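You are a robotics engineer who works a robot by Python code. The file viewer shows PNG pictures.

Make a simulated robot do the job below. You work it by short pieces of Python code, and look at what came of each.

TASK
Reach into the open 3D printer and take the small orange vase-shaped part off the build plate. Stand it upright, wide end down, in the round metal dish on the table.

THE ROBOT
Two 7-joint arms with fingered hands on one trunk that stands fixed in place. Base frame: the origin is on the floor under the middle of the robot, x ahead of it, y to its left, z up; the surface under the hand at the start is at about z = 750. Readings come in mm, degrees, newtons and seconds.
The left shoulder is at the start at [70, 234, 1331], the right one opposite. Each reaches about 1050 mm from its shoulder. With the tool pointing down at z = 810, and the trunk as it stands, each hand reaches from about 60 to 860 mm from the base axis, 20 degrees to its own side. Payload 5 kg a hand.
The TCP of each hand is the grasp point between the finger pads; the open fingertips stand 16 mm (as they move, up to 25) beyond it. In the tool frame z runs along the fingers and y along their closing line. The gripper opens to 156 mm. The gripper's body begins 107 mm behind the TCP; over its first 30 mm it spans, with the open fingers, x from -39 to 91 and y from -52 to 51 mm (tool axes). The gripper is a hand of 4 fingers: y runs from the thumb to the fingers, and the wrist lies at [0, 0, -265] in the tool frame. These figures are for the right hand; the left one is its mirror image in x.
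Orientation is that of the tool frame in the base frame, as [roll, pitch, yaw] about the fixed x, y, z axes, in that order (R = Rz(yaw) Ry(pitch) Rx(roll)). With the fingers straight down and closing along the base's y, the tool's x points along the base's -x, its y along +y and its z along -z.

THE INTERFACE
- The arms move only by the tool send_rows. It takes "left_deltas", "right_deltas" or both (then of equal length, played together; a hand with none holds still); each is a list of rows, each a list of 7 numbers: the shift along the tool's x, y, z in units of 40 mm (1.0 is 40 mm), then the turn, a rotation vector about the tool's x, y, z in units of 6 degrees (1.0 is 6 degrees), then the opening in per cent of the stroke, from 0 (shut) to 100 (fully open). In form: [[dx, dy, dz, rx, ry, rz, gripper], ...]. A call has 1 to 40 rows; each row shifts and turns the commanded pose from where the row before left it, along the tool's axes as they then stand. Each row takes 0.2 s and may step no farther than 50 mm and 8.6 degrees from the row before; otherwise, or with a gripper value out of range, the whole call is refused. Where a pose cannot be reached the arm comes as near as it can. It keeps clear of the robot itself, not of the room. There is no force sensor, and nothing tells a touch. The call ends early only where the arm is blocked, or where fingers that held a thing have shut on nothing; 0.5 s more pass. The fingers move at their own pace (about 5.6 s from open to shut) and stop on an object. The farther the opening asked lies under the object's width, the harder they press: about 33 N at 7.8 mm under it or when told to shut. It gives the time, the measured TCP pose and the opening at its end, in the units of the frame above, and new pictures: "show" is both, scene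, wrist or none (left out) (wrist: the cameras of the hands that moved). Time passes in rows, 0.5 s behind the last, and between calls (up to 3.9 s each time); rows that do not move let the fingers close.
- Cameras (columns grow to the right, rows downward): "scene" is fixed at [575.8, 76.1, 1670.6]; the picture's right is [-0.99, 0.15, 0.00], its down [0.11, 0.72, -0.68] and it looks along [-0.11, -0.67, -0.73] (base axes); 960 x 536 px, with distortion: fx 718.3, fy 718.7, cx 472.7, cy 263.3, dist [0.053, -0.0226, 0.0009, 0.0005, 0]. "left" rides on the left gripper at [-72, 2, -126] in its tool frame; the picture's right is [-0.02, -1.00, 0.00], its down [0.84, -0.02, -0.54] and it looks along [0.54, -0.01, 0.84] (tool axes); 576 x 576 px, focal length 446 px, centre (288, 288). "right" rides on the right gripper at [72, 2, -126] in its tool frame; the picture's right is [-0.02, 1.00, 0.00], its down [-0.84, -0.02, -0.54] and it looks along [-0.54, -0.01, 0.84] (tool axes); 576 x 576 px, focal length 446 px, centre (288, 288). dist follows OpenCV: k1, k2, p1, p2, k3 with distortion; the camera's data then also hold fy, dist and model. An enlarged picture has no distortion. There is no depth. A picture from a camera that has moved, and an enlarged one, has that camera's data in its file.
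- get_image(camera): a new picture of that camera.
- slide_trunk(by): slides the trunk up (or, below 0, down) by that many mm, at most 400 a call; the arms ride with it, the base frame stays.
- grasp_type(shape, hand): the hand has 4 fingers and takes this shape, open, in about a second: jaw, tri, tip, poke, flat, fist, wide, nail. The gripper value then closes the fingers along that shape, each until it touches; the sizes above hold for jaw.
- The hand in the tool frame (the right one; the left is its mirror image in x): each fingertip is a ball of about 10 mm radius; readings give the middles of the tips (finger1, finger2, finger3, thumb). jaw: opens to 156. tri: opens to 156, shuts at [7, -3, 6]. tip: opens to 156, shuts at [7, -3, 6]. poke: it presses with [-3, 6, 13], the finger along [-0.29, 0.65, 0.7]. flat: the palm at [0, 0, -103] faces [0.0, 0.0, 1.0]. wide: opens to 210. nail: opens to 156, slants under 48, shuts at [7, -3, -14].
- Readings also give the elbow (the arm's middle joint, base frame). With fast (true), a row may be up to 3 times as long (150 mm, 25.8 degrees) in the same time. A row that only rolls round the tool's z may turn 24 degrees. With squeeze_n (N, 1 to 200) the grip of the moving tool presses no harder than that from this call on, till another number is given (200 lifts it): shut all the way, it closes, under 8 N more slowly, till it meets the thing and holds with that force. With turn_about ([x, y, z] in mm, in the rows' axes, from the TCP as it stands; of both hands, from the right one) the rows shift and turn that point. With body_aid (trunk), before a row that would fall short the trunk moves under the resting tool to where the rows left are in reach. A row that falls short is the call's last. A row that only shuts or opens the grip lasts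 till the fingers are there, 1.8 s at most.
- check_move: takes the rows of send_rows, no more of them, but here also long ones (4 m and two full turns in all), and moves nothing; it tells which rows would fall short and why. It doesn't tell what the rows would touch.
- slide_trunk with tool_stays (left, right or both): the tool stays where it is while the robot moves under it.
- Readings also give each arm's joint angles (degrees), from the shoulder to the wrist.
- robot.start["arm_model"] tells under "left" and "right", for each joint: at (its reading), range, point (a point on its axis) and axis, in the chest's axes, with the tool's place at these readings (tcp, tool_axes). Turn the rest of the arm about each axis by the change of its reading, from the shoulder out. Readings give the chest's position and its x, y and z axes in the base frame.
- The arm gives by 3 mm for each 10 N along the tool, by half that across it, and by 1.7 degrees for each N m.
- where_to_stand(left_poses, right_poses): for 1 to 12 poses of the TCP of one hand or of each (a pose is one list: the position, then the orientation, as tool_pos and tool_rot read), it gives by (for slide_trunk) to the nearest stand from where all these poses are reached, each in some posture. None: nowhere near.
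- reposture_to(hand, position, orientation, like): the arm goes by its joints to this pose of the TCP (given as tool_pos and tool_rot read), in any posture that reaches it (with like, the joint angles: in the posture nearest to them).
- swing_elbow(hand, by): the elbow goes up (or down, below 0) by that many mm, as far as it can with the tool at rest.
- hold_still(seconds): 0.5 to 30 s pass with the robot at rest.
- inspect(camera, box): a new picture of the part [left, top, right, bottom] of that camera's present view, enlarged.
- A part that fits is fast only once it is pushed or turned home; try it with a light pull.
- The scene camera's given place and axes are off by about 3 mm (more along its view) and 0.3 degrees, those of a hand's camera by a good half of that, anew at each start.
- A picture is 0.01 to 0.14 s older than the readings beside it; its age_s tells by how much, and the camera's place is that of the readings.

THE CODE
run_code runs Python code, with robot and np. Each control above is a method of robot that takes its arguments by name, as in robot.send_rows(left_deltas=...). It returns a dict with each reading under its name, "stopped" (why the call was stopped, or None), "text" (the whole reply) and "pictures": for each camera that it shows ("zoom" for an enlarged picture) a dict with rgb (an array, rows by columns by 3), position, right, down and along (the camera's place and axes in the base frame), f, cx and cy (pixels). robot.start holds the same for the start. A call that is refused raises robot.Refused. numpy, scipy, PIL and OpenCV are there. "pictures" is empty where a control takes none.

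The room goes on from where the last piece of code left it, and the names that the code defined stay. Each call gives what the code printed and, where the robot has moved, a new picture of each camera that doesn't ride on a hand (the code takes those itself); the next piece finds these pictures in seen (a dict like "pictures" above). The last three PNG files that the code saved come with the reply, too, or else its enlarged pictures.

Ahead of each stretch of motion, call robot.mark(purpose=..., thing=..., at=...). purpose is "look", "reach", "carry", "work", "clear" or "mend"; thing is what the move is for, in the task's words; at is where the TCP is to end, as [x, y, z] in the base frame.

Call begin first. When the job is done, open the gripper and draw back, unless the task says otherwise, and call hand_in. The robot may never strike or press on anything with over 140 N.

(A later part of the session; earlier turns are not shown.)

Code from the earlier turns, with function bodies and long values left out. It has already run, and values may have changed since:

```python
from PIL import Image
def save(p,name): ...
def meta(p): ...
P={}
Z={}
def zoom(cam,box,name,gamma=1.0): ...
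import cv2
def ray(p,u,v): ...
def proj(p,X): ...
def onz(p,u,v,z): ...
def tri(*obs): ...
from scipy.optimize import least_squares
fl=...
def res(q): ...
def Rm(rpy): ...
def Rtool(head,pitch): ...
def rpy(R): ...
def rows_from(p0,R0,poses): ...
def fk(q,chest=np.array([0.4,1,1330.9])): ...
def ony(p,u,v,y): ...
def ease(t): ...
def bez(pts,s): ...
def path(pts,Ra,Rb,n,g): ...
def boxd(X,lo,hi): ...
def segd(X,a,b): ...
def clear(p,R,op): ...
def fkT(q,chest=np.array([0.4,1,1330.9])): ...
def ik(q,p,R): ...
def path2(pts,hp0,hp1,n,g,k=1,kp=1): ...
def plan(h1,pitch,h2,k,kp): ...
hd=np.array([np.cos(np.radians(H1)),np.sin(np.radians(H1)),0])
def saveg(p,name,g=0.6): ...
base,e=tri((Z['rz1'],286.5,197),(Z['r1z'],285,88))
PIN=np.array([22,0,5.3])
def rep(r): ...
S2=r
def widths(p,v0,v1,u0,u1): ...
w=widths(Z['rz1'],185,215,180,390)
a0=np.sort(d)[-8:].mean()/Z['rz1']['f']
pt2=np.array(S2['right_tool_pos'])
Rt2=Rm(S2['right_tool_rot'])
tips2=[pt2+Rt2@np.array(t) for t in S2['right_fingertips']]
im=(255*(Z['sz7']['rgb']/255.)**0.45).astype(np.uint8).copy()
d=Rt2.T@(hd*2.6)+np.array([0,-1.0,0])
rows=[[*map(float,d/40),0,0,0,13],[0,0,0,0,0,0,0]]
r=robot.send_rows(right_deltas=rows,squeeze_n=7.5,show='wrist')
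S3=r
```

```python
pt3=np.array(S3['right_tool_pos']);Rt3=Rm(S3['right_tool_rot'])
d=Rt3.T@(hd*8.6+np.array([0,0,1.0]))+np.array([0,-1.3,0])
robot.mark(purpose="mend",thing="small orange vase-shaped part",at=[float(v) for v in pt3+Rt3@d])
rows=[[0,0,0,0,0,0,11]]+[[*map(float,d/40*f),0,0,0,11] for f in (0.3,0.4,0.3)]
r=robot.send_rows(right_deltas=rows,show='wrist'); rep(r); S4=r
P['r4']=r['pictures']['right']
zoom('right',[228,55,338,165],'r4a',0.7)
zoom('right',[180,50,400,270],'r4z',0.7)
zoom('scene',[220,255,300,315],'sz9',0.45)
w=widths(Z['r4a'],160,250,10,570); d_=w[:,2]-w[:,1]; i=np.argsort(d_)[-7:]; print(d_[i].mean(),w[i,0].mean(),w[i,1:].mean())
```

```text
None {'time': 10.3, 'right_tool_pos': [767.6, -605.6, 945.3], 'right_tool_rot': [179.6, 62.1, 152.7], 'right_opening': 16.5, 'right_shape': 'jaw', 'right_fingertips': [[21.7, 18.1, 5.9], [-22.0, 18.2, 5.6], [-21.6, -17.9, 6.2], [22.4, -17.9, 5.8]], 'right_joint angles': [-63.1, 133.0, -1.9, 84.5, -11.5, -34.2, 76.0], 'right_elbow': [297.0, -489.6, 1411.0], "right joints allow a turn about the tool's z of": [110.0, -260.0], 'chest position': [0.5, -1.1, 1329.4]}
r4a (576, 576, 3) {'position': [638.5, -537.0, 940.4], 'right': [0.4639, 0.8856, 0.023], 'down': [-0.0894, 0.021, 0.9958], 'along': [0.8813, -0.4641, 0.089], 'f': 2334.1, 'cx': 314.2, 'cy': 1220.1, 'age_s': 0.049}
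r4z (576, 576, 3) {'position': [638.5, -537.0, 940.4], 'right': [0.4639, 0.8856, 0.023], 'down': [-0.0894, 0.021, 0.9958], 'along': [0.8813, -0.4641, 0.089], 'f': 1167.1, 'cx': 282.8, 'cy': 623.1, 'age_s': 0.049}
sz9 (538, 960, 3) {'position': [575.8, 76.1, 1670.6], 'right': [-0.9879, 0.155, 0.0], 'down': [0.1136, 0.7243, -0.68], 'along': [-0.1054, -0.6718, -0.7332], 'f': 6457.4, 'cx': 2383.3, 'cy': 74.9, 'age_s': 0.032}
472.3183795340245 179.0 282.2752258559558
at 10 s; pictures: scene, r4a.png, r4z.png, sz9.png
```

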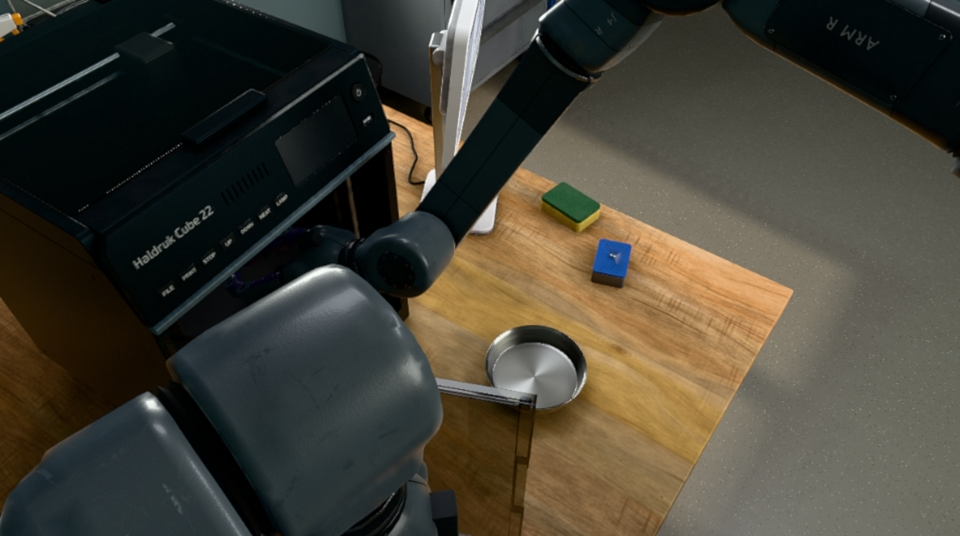

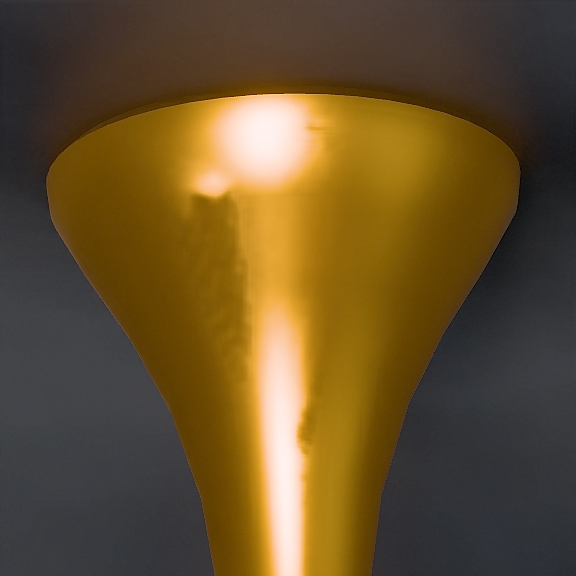

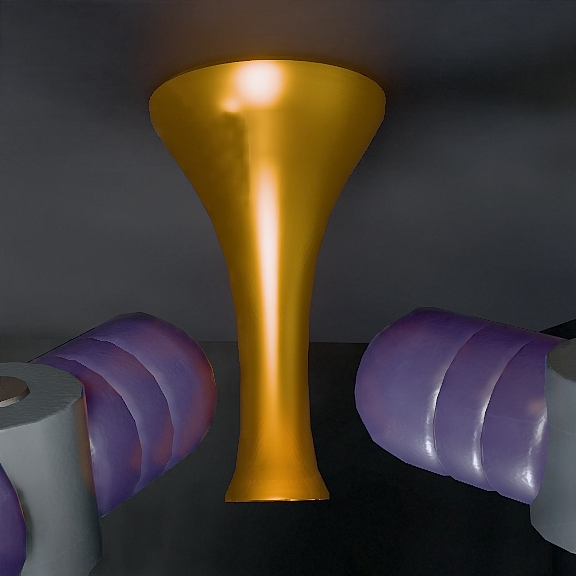

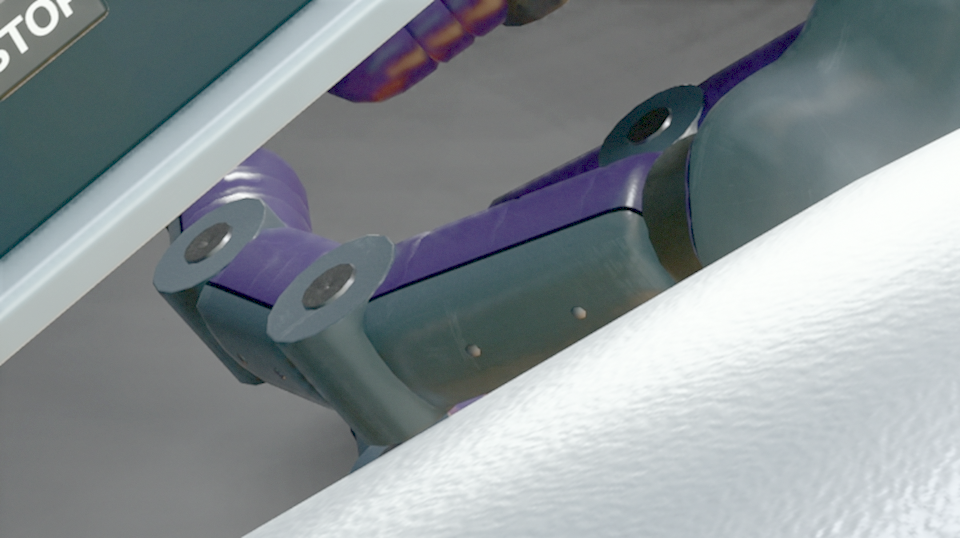

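```python
pt4=np.array(S4['right_tool_pos']);Rt4=Rm(S4['right_tool_rot'])
d=Rt4.T@(hd*0.8)+np.array([0,-0.9,0])
robot.mark(purpose="mend",thing="small orange vase-shaped part",at=[float(v) for v in pt4+Rt4@d])
GR=4.4
rows=[[*map(float,d/40),0,0,0,11],[0,0,0,0,0,0,GR]]
r=robot.send_rows(right_deltas=rows,squeeze_n=3,show='wrist'); rep(r); S5=r
P['r5']=r['pictures']['right']; saveg(P['r5'],'r5.png')
zoom('right',[228,55,338,165],'r5a',0.7)
zoom('right',[180,50,400,270],'r5z',0.7)
def foot(n,v0=130,v1=280):
    w=widths(Z[n],v0,v1,10,570); d_=w[:,2]-w[:,1]; i=np.argsort(d_)[-7:]; print('foot',d_[i].mean(),w[i,0].mean(),w[i,1:].mean())
foot('r5a')
```

```text
None {'time': 11.5, 'right_tool_pos': [767.6, -606.6, 946.6], 'right_tool_rot': [179.6, 62.1, 152.7], 'right_opening': 6.2, 'right_shape': 'jaw', 'right_fingertips': [[22.5, 14.4, 6.0], [-22.3, 12.4, 5.2], [-22.6, -12.8, 5.7], [21.8, -13.4, 6.7]], 'right_joint angles': [-63.2, 132.9, -1.8, 84.2, -11.6, -34.0, 76.1], 'right_elbow': [300.0, -493.3, 1408.1], "right joints allow a turn about the tool's z of": [110.0, -270.0], 'chest position': [0.4, -1.3, 1329.4]}
r5a (576, 576, 3) {'position': [638.8, -539.1, 939.9], 'right': [0.4636, 0.8857, 0.0233], 'down': [-0.0886, 0.0202, 0.9959], 'along': [0.8816, -0.4637, 0.0878], 'f': 2334.1, 'cx': 314.2, 'cy': 1220.1, 'age_s': 0.037}
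r5z (576, 576, 3) {'position': [638.8, -539.1, 939.9], 'right': [0.4636, 0.8857, 0.0233], 'down': [-0.0886, 0.0202, 0.9959], 'along': [0.8816, -0.4637, 0.0878], 'f': 1167.1, 'cx': 282.8, 'cy': 623.1, 'age_s': 0.037}
foot 474.1378690440717 181.0 310.07447504680607
at 11 s; pictures: scene, r5.png, r5a.png, r5z.png
```

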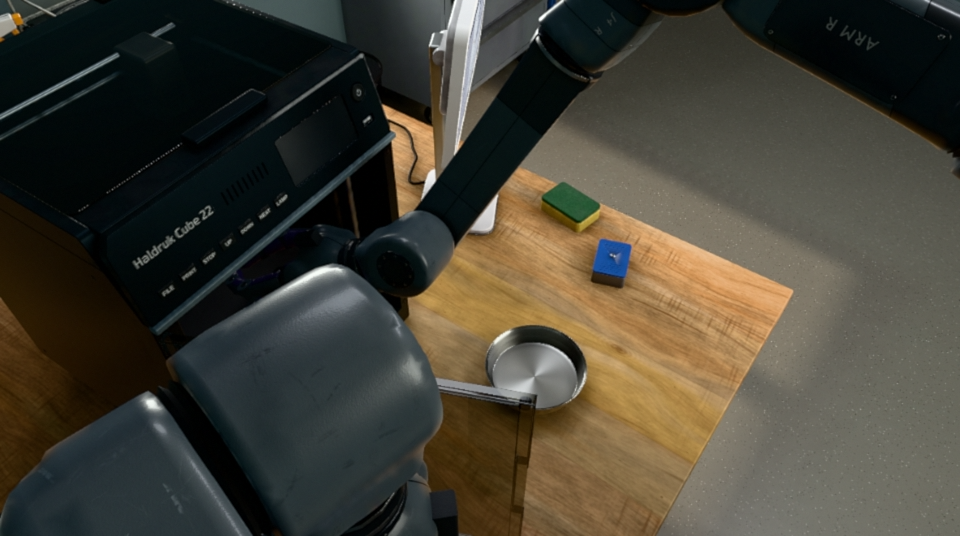

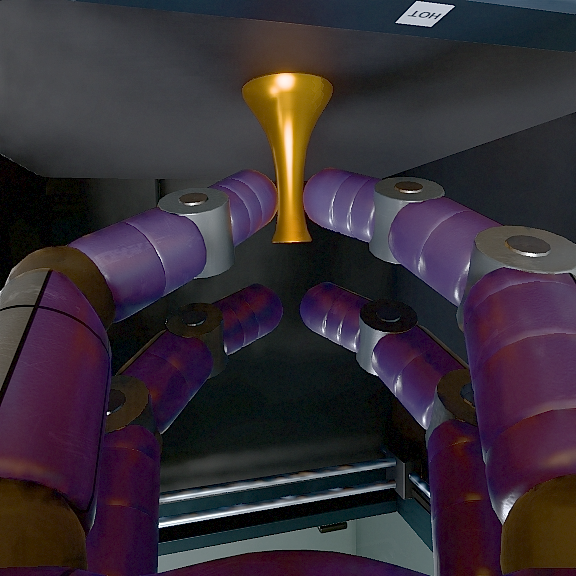

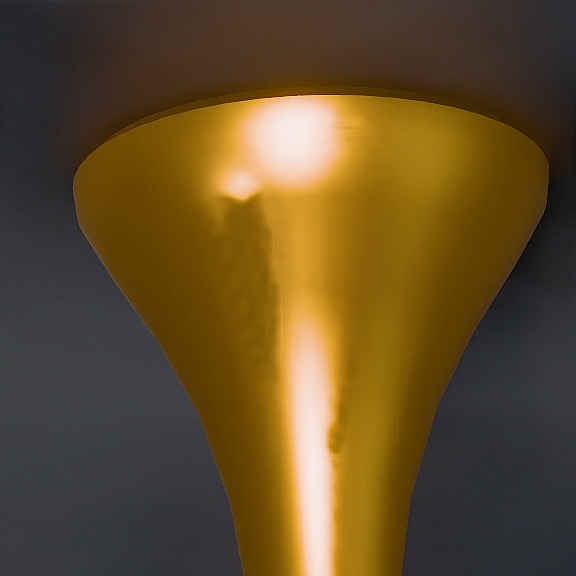

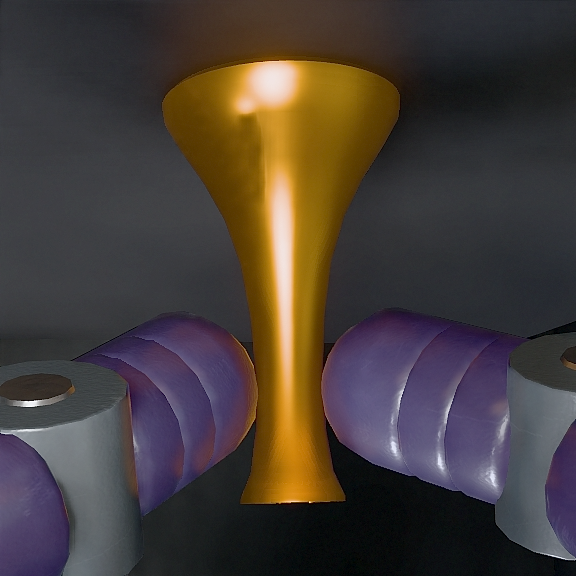

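```python
zoom('right',[228,55,338,165],'r5b',0.7); foot('r5b')
pt5=np.array(S5['right_tool_pos']);Rt5=Rm(S5['right_tool_rot'])
L=pt5+[0,0,13]-hd*4
robot.mark(purpose="carry",thing="small orange vase-shaped part",at=[float(v) for v in L])
r=robot.send_rows(right_deltas=rows_from(pt5,Rt5,path([pt5,pt5+[0,0,11],L],Rt5,Rt5,4,GR)),show='wrist'); rep(r); S6=r
P['r6']=r['pictures']['right']; saveg(P['r6'],'r6.png')
zoom('right',[228,55,338,165],'r6a',0.7); foot('r6a')
zoom('right',[180,50,400,270],'r6z',0.7);
```

```text
r5b (576, 576, 3) {'position': [638.8, -539.1, 939.9], 'right': [0.4636, 0.8857, 0.0233], 'down': [-0.0886, 0.0202, 0.9959], 'along': [0.8816, -0.4637, 0.0878], 'f': 2334.1, 'cx': 314.2, 'cy': 1220.1, 'age_s': 0.037}
foot 474.230901517952 181.85714285714286 309.99117757705255
None {'time': 12.5, 'right_tool_pos': [762.3, -604.6, 958.0], 'right_tool_rot': [179.6, 62.1, 152.7], 'right_opening': 5.7, 'right_shape': 'jaw', 'right_fingertips': [[21.3, 13.1, 6.5], [-22.0, 9.8, 5.5], [-21.3, -10.5, 5.8], [22.2, -12.9, 5.6]], 'right_joint angles': [-60.3, 132.5, -3.2, 86.4, -11.1, -34.1, 74.7], 'right_elbow': [292.5, -494.0, 1420.5], "right joints allow a turn about the tool's z of": [120.0, -260.0], 'chest position': [0.3, -1.1, 1329.4]}
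r6a (576, 576, 3) {'position': [635.2, -537.2, 953.4], 'right': [0.4655, 0.8847, 0.024], 'down': [-0.0896, 0.02, 0.9958], 'along': [0.8805, -0.4658, 0.0887], 'f': 2334.1, 'cx': 314.2, 'cy': 1220.1, 'age_s': 0.025}
foot 472.96446769472516 185.14285714285714 308.89642617421913
r6z (576, 576, 3) {'position': [635.2, -537.2, 953.4], 'right': [0.4655, 0.8847, 0.024], 'down': [-0.0896, 0.02, 0.9958], 'along': [0.8805, -0.4658, 0.0887], 'f': 1167.1, 'cx': 282.8, 'cy': 623.1, 'age_s': 0.025}
at 13 s; pictures: scene, r6.png, r6a.png, r6z.png
```

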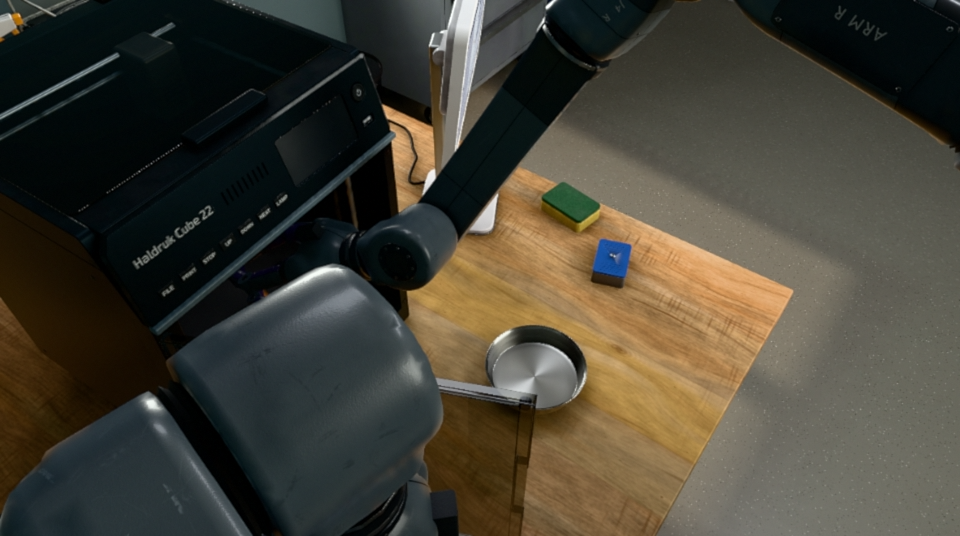

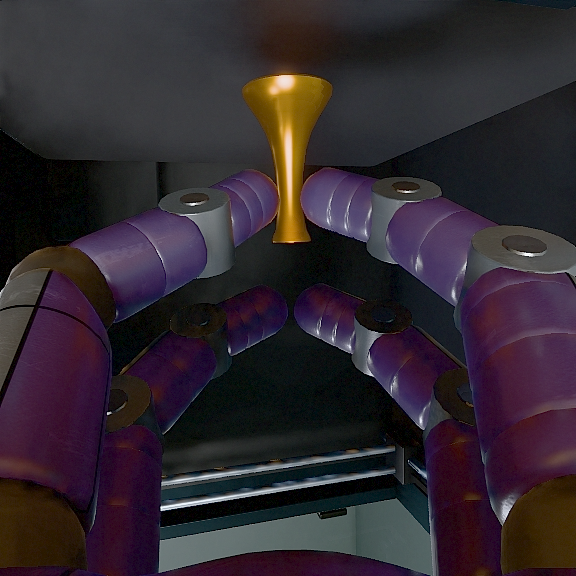

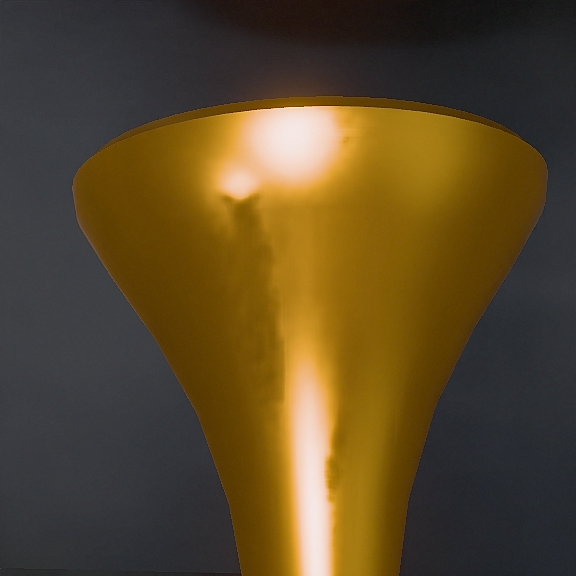

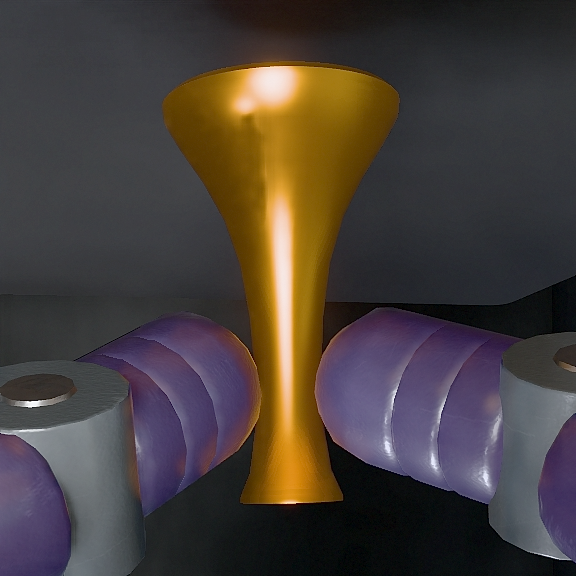

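```python
pt6=np.array([763.6,-604.8,958.6]);Rt6=Rm(S6['right_tool_rot'])
D=np.array([391,-515,760+34.3])-Rt6@PIN
Hv=D+[0,0,22]
poses=path([pt6,pt6-hd*220+[0,8,0],D+[30,0,170],Hv],Rt6,Rt6,20,GR)
rows=rows_from(pt6,Rt6,poses)
c=robot.check_move(right_deltas=rows_from(pt6,Rt6,poses+[(D-[0,0,10],Rt6,GR),(D-hd*60+[0,0,50],Rt6,GR),(D-hd*80+[0,0,130],Rt6,GR)]))['text']; print(c)
cl=[clear(q,R,10) for q,R,g in poses]; print({k:min(x[k] for x in cl) for k in cl[0]})
zoom('right',[228,55,338,165],'r6b',0.7); foot('r6b')
if c.startswith('every row'):
    robot.mark(purpose="carry",thing="small orange vase-shaped part",at=[float(v) for v in Hv])
    r=robot.send_rows(right_deltas=rows,show='wrist'); rep(r); S7=r
    zoom('right',[228,55,338,165],'r7a',0.7); foot('r7a')
    P['r7']=r['pictures']['right']; saveg(P['r7'],'r7.png',0.8)
    zoom('scene',[470,315,610,415],'sz10',0.8)
```

```text
every row is in reach
right fingertips at the last pose, as now bent (base frame): [[327.0, -466.0, 924.0], [343.0, -478.0, 964.0], [335.0, -497.0, 963.0], [315.0, -489.0, 924.0]]
{'postR': 47, 'postL': 91, 'top': 10, 'plate': 39, 'lamp': 143, 'door': 94, 'table': 48}
r6b (576, 576, 3) {'position': [635.2, -537.2, 953.4], 'right': [0.4655, 0.8847, 0.024], 'down': [-0.0896, 0.02, 0.9958], 'along': [0.8805, -0.4658, 0.0887], 'f': 2334.1, 'cx': 314.2, 'cy': 1220.1, 'age_s': 0.025}
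foot 472.874967937868 184.85714285714286 308.9876762266069
None {'time': 17.0, 'right_tool_pos': [396.5, -517.0, 839.6], 'right_tool_rot': [179.6, 62.1, 152.7], 'right_opening': 5.7, 'right_shape': 'jaw', 'right_fingertips': [[21.3, 13.1, 6.5], [-22.0, 9.8, 5.5], [-21.3, -10.5, 5.8], [22.2, -12.9, 5.6]], 'right_joint angles': [-45.2, 101.1, -37.8, 118.0, -44.5, -70.6, 69.0], 'right_elbow': [119.4, -581.5, 1345.1], "right joints allow a turn about the tool's z of": [100.0, -250.0], 'chest position': [0.4, -0.9, 1331.6]}
r7a (576, 576, 3) {'position': [267.6, -449.3, 835.1], 'right': [0.4642, 0.8854, 0.0256], 'down': [-0.0907, 0.0187, 0.9957], 'along': [0.8811, -0.4645, 0.0889], 'f': 2334.1, 'cx': 314.2, 'cy': 1220.1, 'age_s': 0.026}
foot 471.17041992907224 183.28571428571428 309.017834598603
sz10 (538, 960, 3) {'position': [575.8, 76.1, 1670.6], 'right': [-0.9879, 0.155, 0.0], 'down': [0.1136, 0.7243, -0.68], 'along': [-0.1054, -0.6718, -0.7332], 'f': 3876.5, 'cx': 117.7, 'cy': -278.3, 'age_s': 0.042}
at 17 s; pictures: scene, r7a.png, r7.png, sz10.png
```

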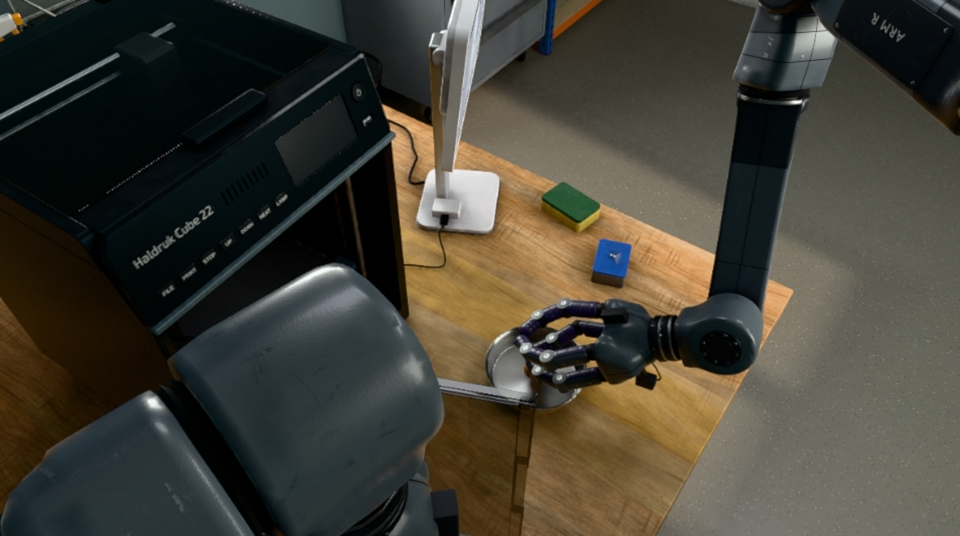

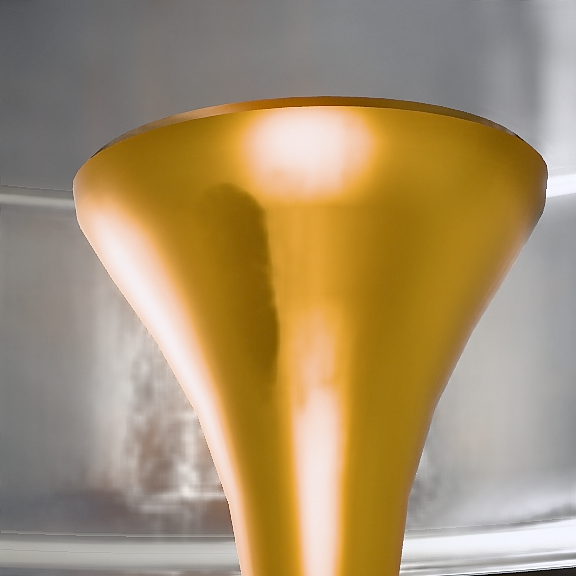

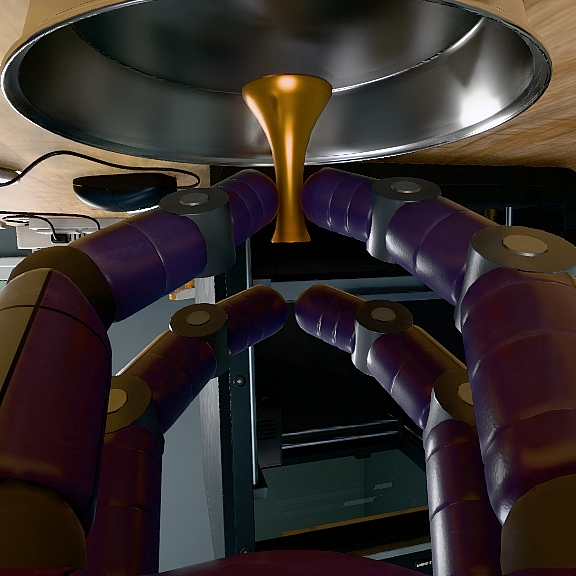

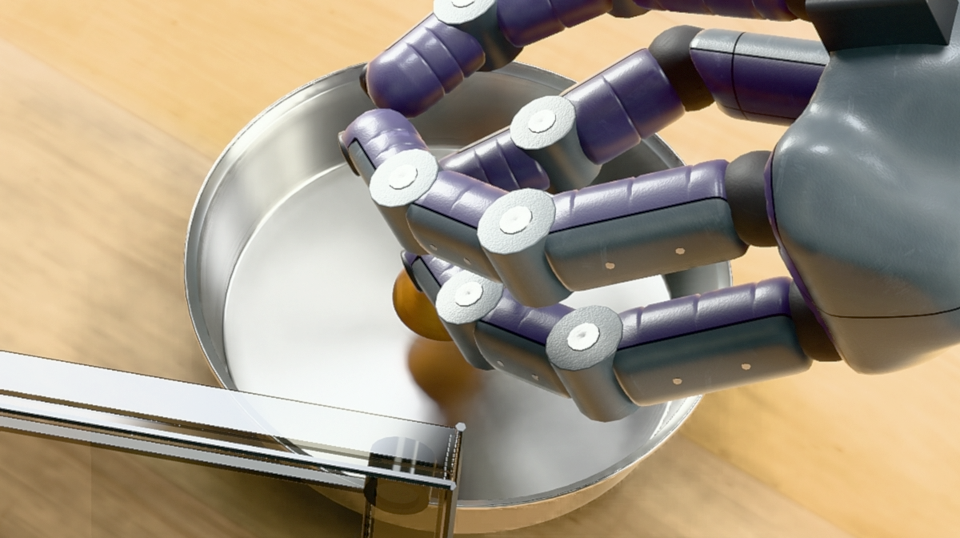

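```python
zoom('right',[0,0,288,288],'r7l',0.6); zoom('right',[288,0,576,288],'r7r',0.6)
p=Z['r7a']; o,dv=ray(p,309,183.3); dep=28.2*p['f']/471.2*1.005
F=o+dv*dep/(dv@p['along']); print('foot widest',F)
print('foot tri',tri((p,309,183.3),(Z['sz10'],443,298)))
fl2=[(P['r7'],228,92),(P['r7'],338,89.5),(P['r7'],400,73),(P['r7'],450,48),(P['r7'],150,76),(P['r7'],100,53)]
def res(q): return [np.linalg.norm(onz(p,u,v,q[2])[:2]-q[:2])-q[3] for p,u,v in fl+fl2]
s=least_squares(res,[390,-515,760,60]); print('floor',s.x,s.fun)
def res(q): return [np.linalg.norm(onz(p,u,v,q[2])[:2]-q[:2])-63.4 for p,u,v in fl2]
s=least_squares(res,[390,-515,760]); print('floor hand only',s.x,s.fun)
for g in (0,16,20,24,28): print(g,proj(Z['sz10'],F-[0,0,2*g]))
zoom('scene',[515,355,560,400],'sz11',0.8);
```

```text
r7l (576, 576, 3) {'position': [267.6, -449.3, 835.1], 'right': [0.4642, 0.8854, 0.0256], 'down': [-0.0907, 0.0187, 0.9957], 'along': [0.8811, -0.4645, 0.0889], 'f': 891.5, 'cx': 576.0, 'cy': 576.0, 'age_s': 0.026}
r7r (576, 576, 3) {'position': [267.6, -449.3, 835.1], 'right': [0.4642, 0.8854, 0.0256], 'down': [-0.0907, 0.0187, 0.9957], 'along': [0.8811, -0.4645, 0.0889], 'f': 891.5, 'cx': 0.0, 'cy': 576.0, 'age_s': 0.026}
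foot widest [ 396.8  -515.95  785.48]
foot tri (array([ 393.14, -511.66,  785.58]), [2.7, 2.7])
floor [ 390.81 -515.47  768.1    61.77] [ 2.13  1.32 -3.01 -0.36 -0.68  3.18 -4.73 -0.48  0.75  0.52  0.25  0.46
  0.62]
floor hand only [ 392.22 -516.16  767.09] [-0.66  0.54  0.14 -0.32  0.15  0.14]
0 [[427.16 277.3 ]]
16 [[420.49 342.79]]
20 [[418.87 358.72]]
24 [[417.27 374.48]]
28 [[415.68 390.08]]
sz11 (538, 960, 3) {'position': [575.8, 76.1, 1670.6], 'right': [-0.9879, 0.155, 0.0], 'down': [0.1136, 0.7243, -0.68], 'along': [-0.1054, -0.6718, -0.7332], 'f': 8613.7, 'cx': -295.5, 'cy': -1096.7, 'age_s': 0.042}
at 17 s; pictures: r7l.png, r7r.png, sz11.png
```

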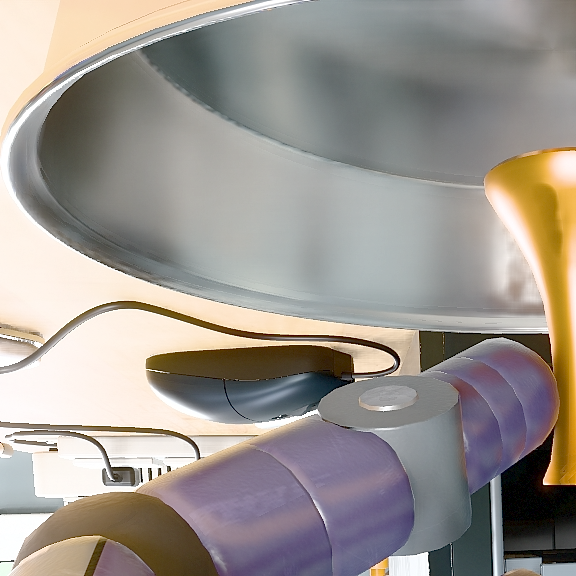

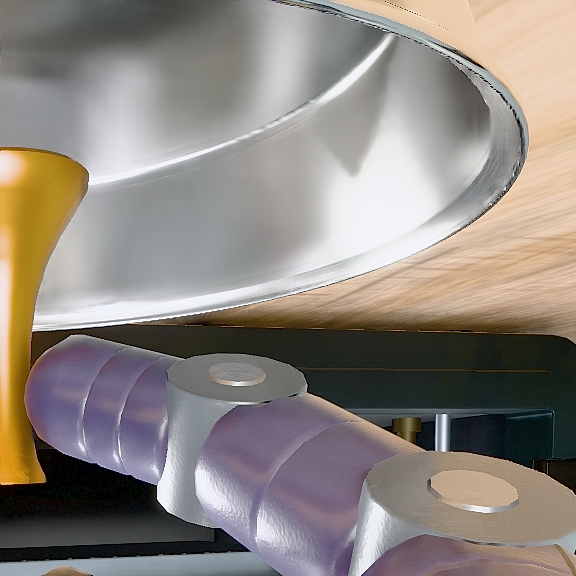

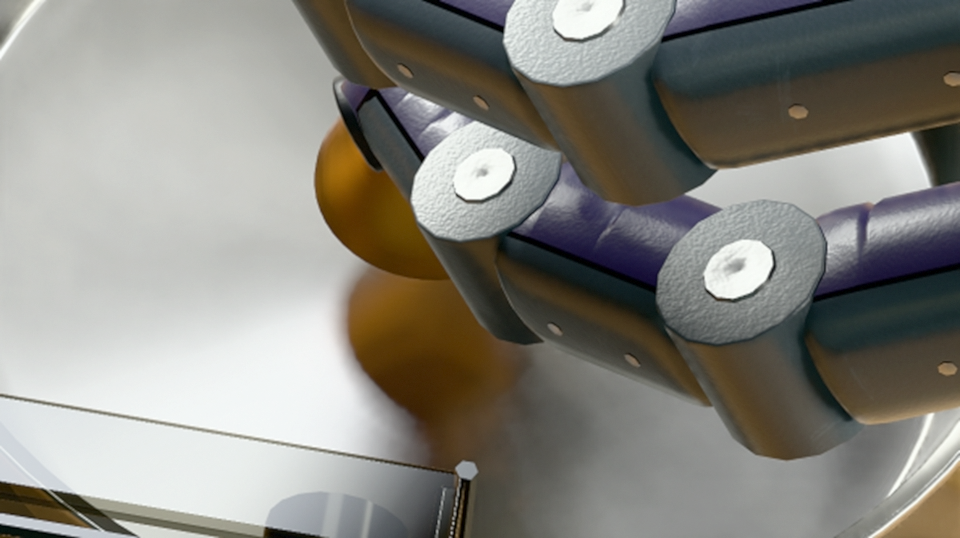

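```python
pt7=np.array(S7['right_tool_pos']);Rt7=Rm(S7['right_tool_rot'])
E=pt7-[0,0,19]
robot.mark(purpose="carry",thing="small orange vase-shaped part",at=[float(v) for v in E])
poses=[(pt7-[0,0,z],Rt7,GR) for z in (3,8,13,16,18,19)]
r=robot.send_rows(right_deltas=rows_from(pt7,Rt7,poses),show='wrist'); rep(r); S8=r
zoom('right',[228,55,338,165],'r8a',0.7); foot('r8a')
P['r8']=r['pictures']['right']; saveg(P['r8'],'r8.png',0.8)
zoom('scene',[515,355,560,400],'sz12',0.8);
```

```text
None {'time': 18.4, 'right_tool_pos': [396.2, -517.3, 820.0], 'right_tool_rot': [179.6, 62.1, 152.8], 'right_opening': 5.6, 'right_shape': 'jaw', 'right_fingertips': [[21.3, 13.1, 6.5], [-22.0, 9.8, 5.5], [-21.3, -10.5, 5.8], [22.2, -11.6, 6.0]], 'right_joint angles': [-45.7, 95.3, -35.7, 114.8, -46.9, -68.3, 66.1], 'right_elbow': [98.5, -584.2, 1319.4], "right joints allow a turn about the tool's z of": [100.0, -240.0], 'chest position': [0.4, -0.8, 1331.5]}
r8a (576, 576, 3) {'position': [268.0, -449.4, 814.0], 'right': [0.4657, 0.8846, 0.0243], 'down': [-0.0898, 0.0199, 0.9957], 'along': [0.8803, -0.4659, 0.0887], 'f': 2334.1, 'cx': 314.2, 'cy': 1220.1, 'age_s': 0.049}
Traceback (most recent call last):
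  File "code23", line 7, in <module>
    zoom('right',[228,55,338,165],'r8a',0.7); foot('r8a')
                                              ~~~~^^^^^^^
  File "code19", line 12, in foot
    w=widths(Z[n],v0,v1,10,570); d_=w[:,2]-w[:,1]; i=np.argsort(d_)[-7:]; print('foot',d_[i].mean(),w[i,0].mean(),w[i,1:].mean())
                                    ~^^^^^
IndexError: too many indices for array: array is 1-dimensional, but 2 were indexed
at 18 s; pictures: scene, r8a.png
```

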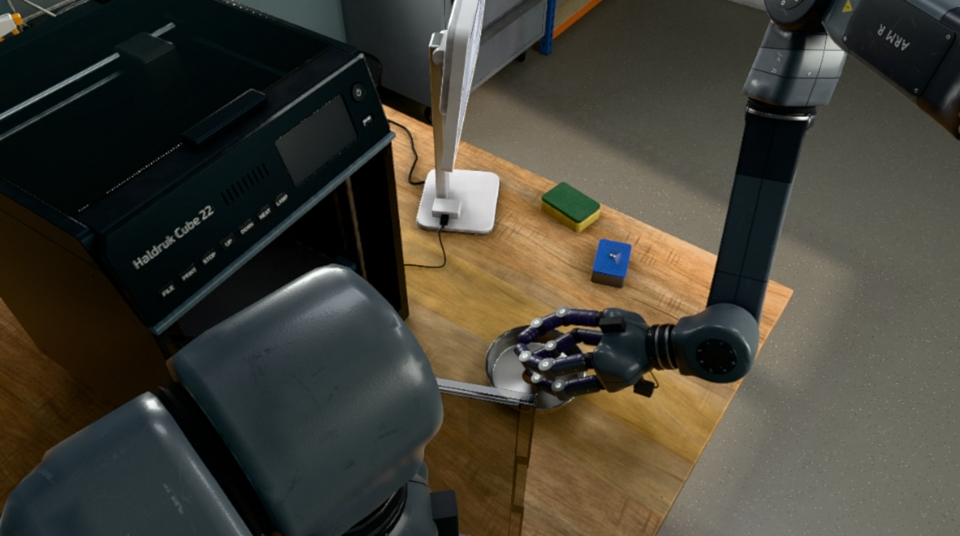

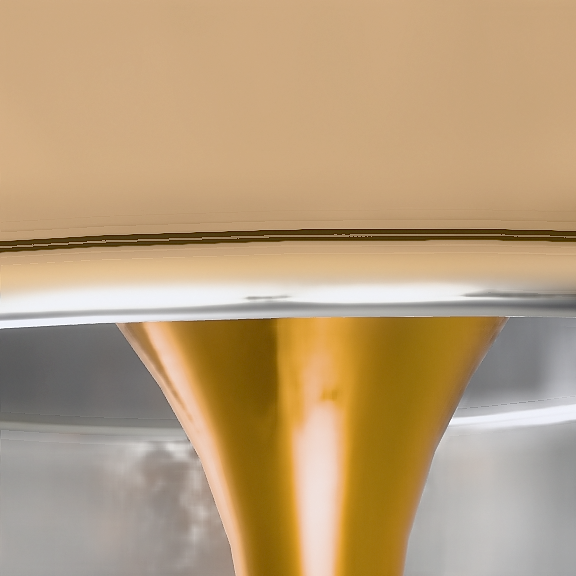

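```python
P['r8']=S8['pictures']['right']
zoom('right',[180,50,400,270],'r8z',0.7)
zoom('scene',[515,355,560,400],'sz12',0.8)
a=np.hstack([P[k]['rgb'][110:260,240:340] for k in('r7','r8')])
Image.fromarray(a).resize((800,600),Image.BICUBIC).save('cmp.png')
```

```text
r8z (576, 576, 3) {'position': [268.0, -449.4, 814.0], 'right': [0.4657, 0.8846, 0.0243], 'down': [-0.0898, 0.0199, 0.9957], 'along': [0.8803, -0.4659, 0.0887], 'f': 1167.1, 'cx': 282.8, 'cy': 623.1, 'age_s': 0.049}
sz12 (538, 960, 3) {'position': [575.8, 76.1, 1670.6], 'right': [-0.9879, 0.155, 0.0], 'down': [0.1136, 0.7243, -0.68], 'along': [-0.1054, -0.6718, -0.7332], 'f': 8613.7, 'cx': -295.5, 'cy': -1096.7, 'age_s': 0.032}
at 18 s; pictures: r8z.png, sz12.png, cmp.png
```

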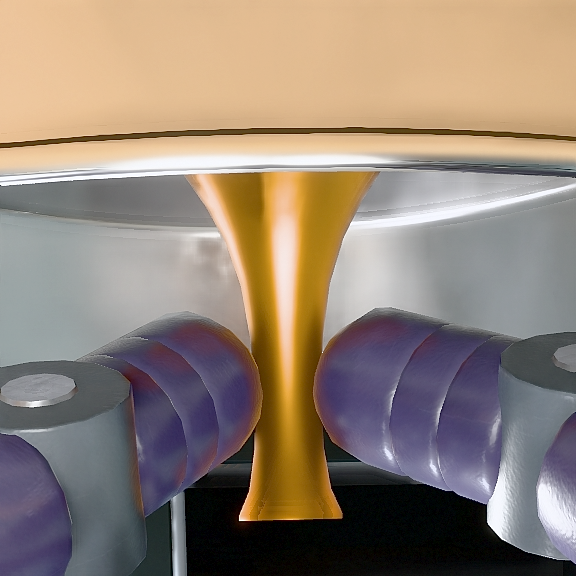

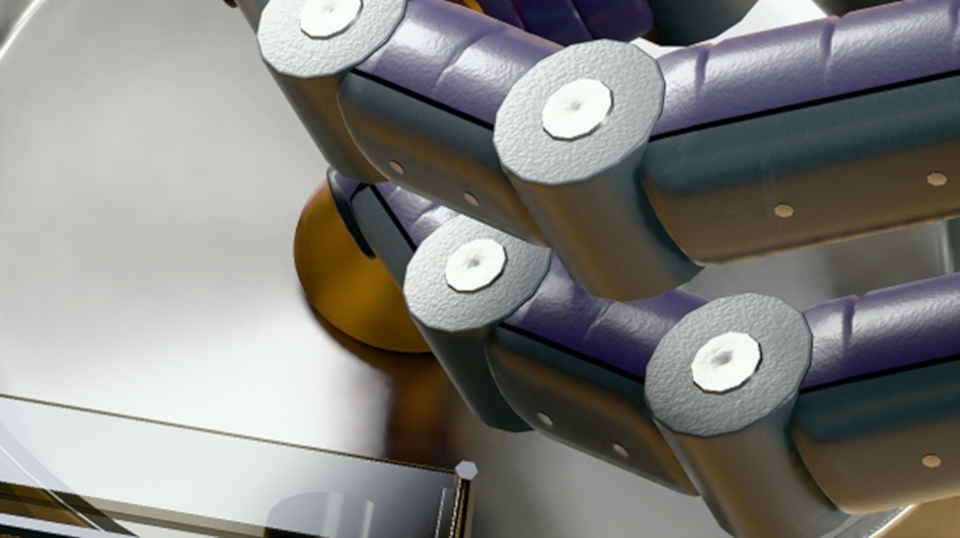

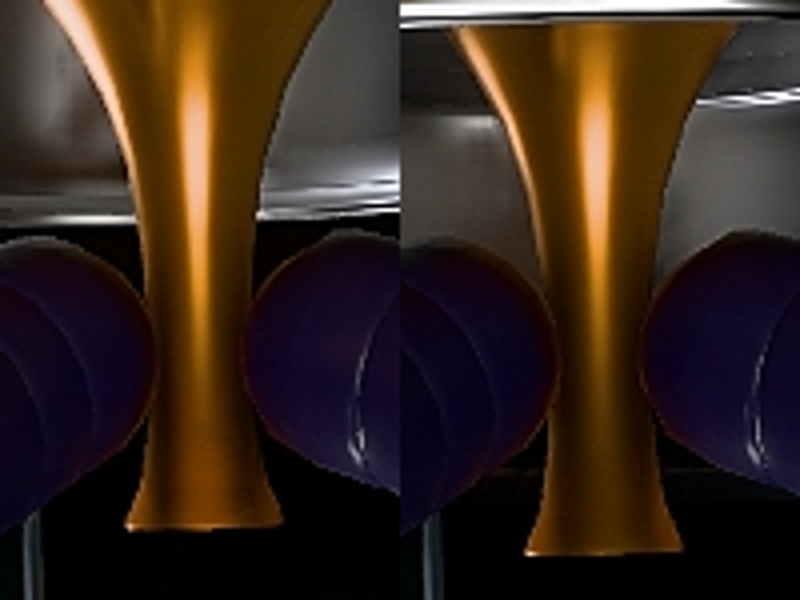

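```python
pt8=np.array(S8['right_tool_pos']);Rt8=Rm(S8['right_tool_rot'])
U=pt8-hd*75+[0,0,150]
robot.mark(purpose="clear",thing="small orange vase-shaped part",at=[float(v) for v in U])
poses=path([pt8,pt8-hd*50+[0,0,50],U],Rt8,Rt8,12,100)
poses=[(pt8,Rt8,20)]+[(q,R,25 if i<2 else 100) for i,(q,R,g) in enumerate(poses)]
rows=rows_from(pt8,Rt8,poses)
c=robot.check_move(right_deltas=rows)['text']; print(c)
if c.startswith('every row'):
    r=robot.send_rows(right_deltas=rows); rep(r); S9=r
    zoom('scene',[470,315,610,415],'sz13',0.8)
```

```text
every row is in reach
right fingertips at the last pose, as now bent (base frame): [[332.0, -468.0, 947.0], [348.0, -480.0, 987.0], [339.0, -499.0, 986.0], [320.0, -490.0, 947.0]]
None {'time': 22.3, 'right_tool_pos': [331.2, -482.1, 968.6], 'right_tool_rot': [179.6, 62.1, 152.7], 'right_opening': 155.4, 'right_shape': 'jaw', 'right_fingertips': [[21.8, 87.6, 6.3], [-21.7, 88.1, 6.5], [-22.6, -88.4, 6.1], [21.5, -88.2, 5.8]], 'right_joint angles': [-36.4, 129.9, -59.6, 142.8, -43.9, -85.0, 83.7], 'right_elbow': [204.6, -521.5, 1486.1], "right joints allow a turn about the tool's z of": [100.0, -260.0], 'chest position': [0.6, -0.8, 1331.8]}
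sz13 (538, 960, 3) {'position': [575.8, 76.1, 1670.6], 'right': [-0.9879, 0.155, 0.0], 'down': [0.1136, 0.7243, -0.68], 'along': [-0.1054, -0.6718, -0.7332], 'f': 3876.5, 'cx': 117.7, 'cy': -278.3, 'age_s': 0.048}
at 22 s; pictures: scene, sz13.png
```

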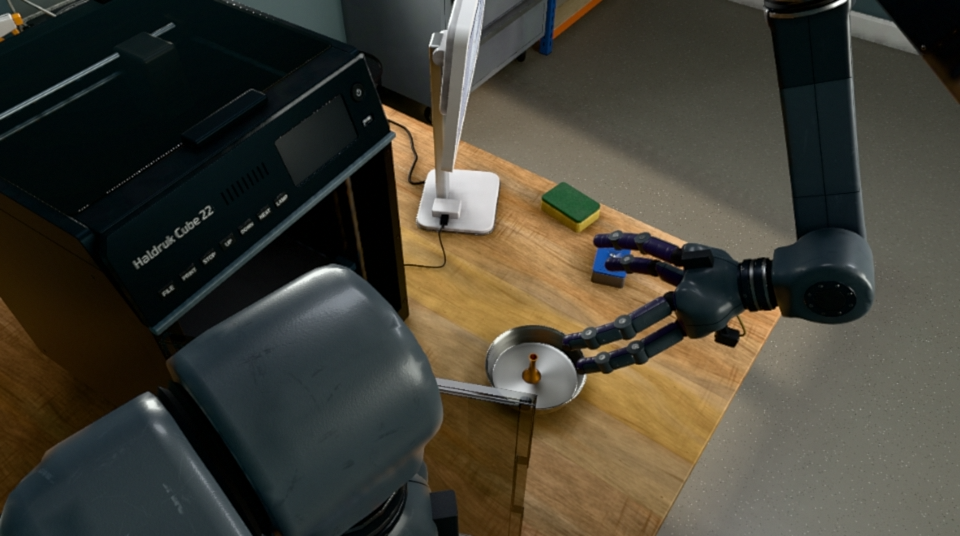

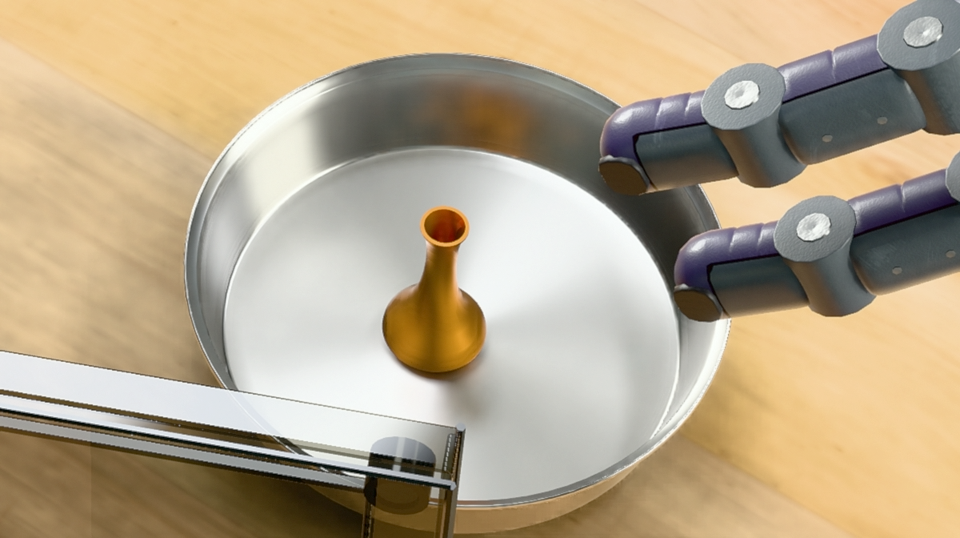

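Request:
hand_in()

```text
Handed in.
```

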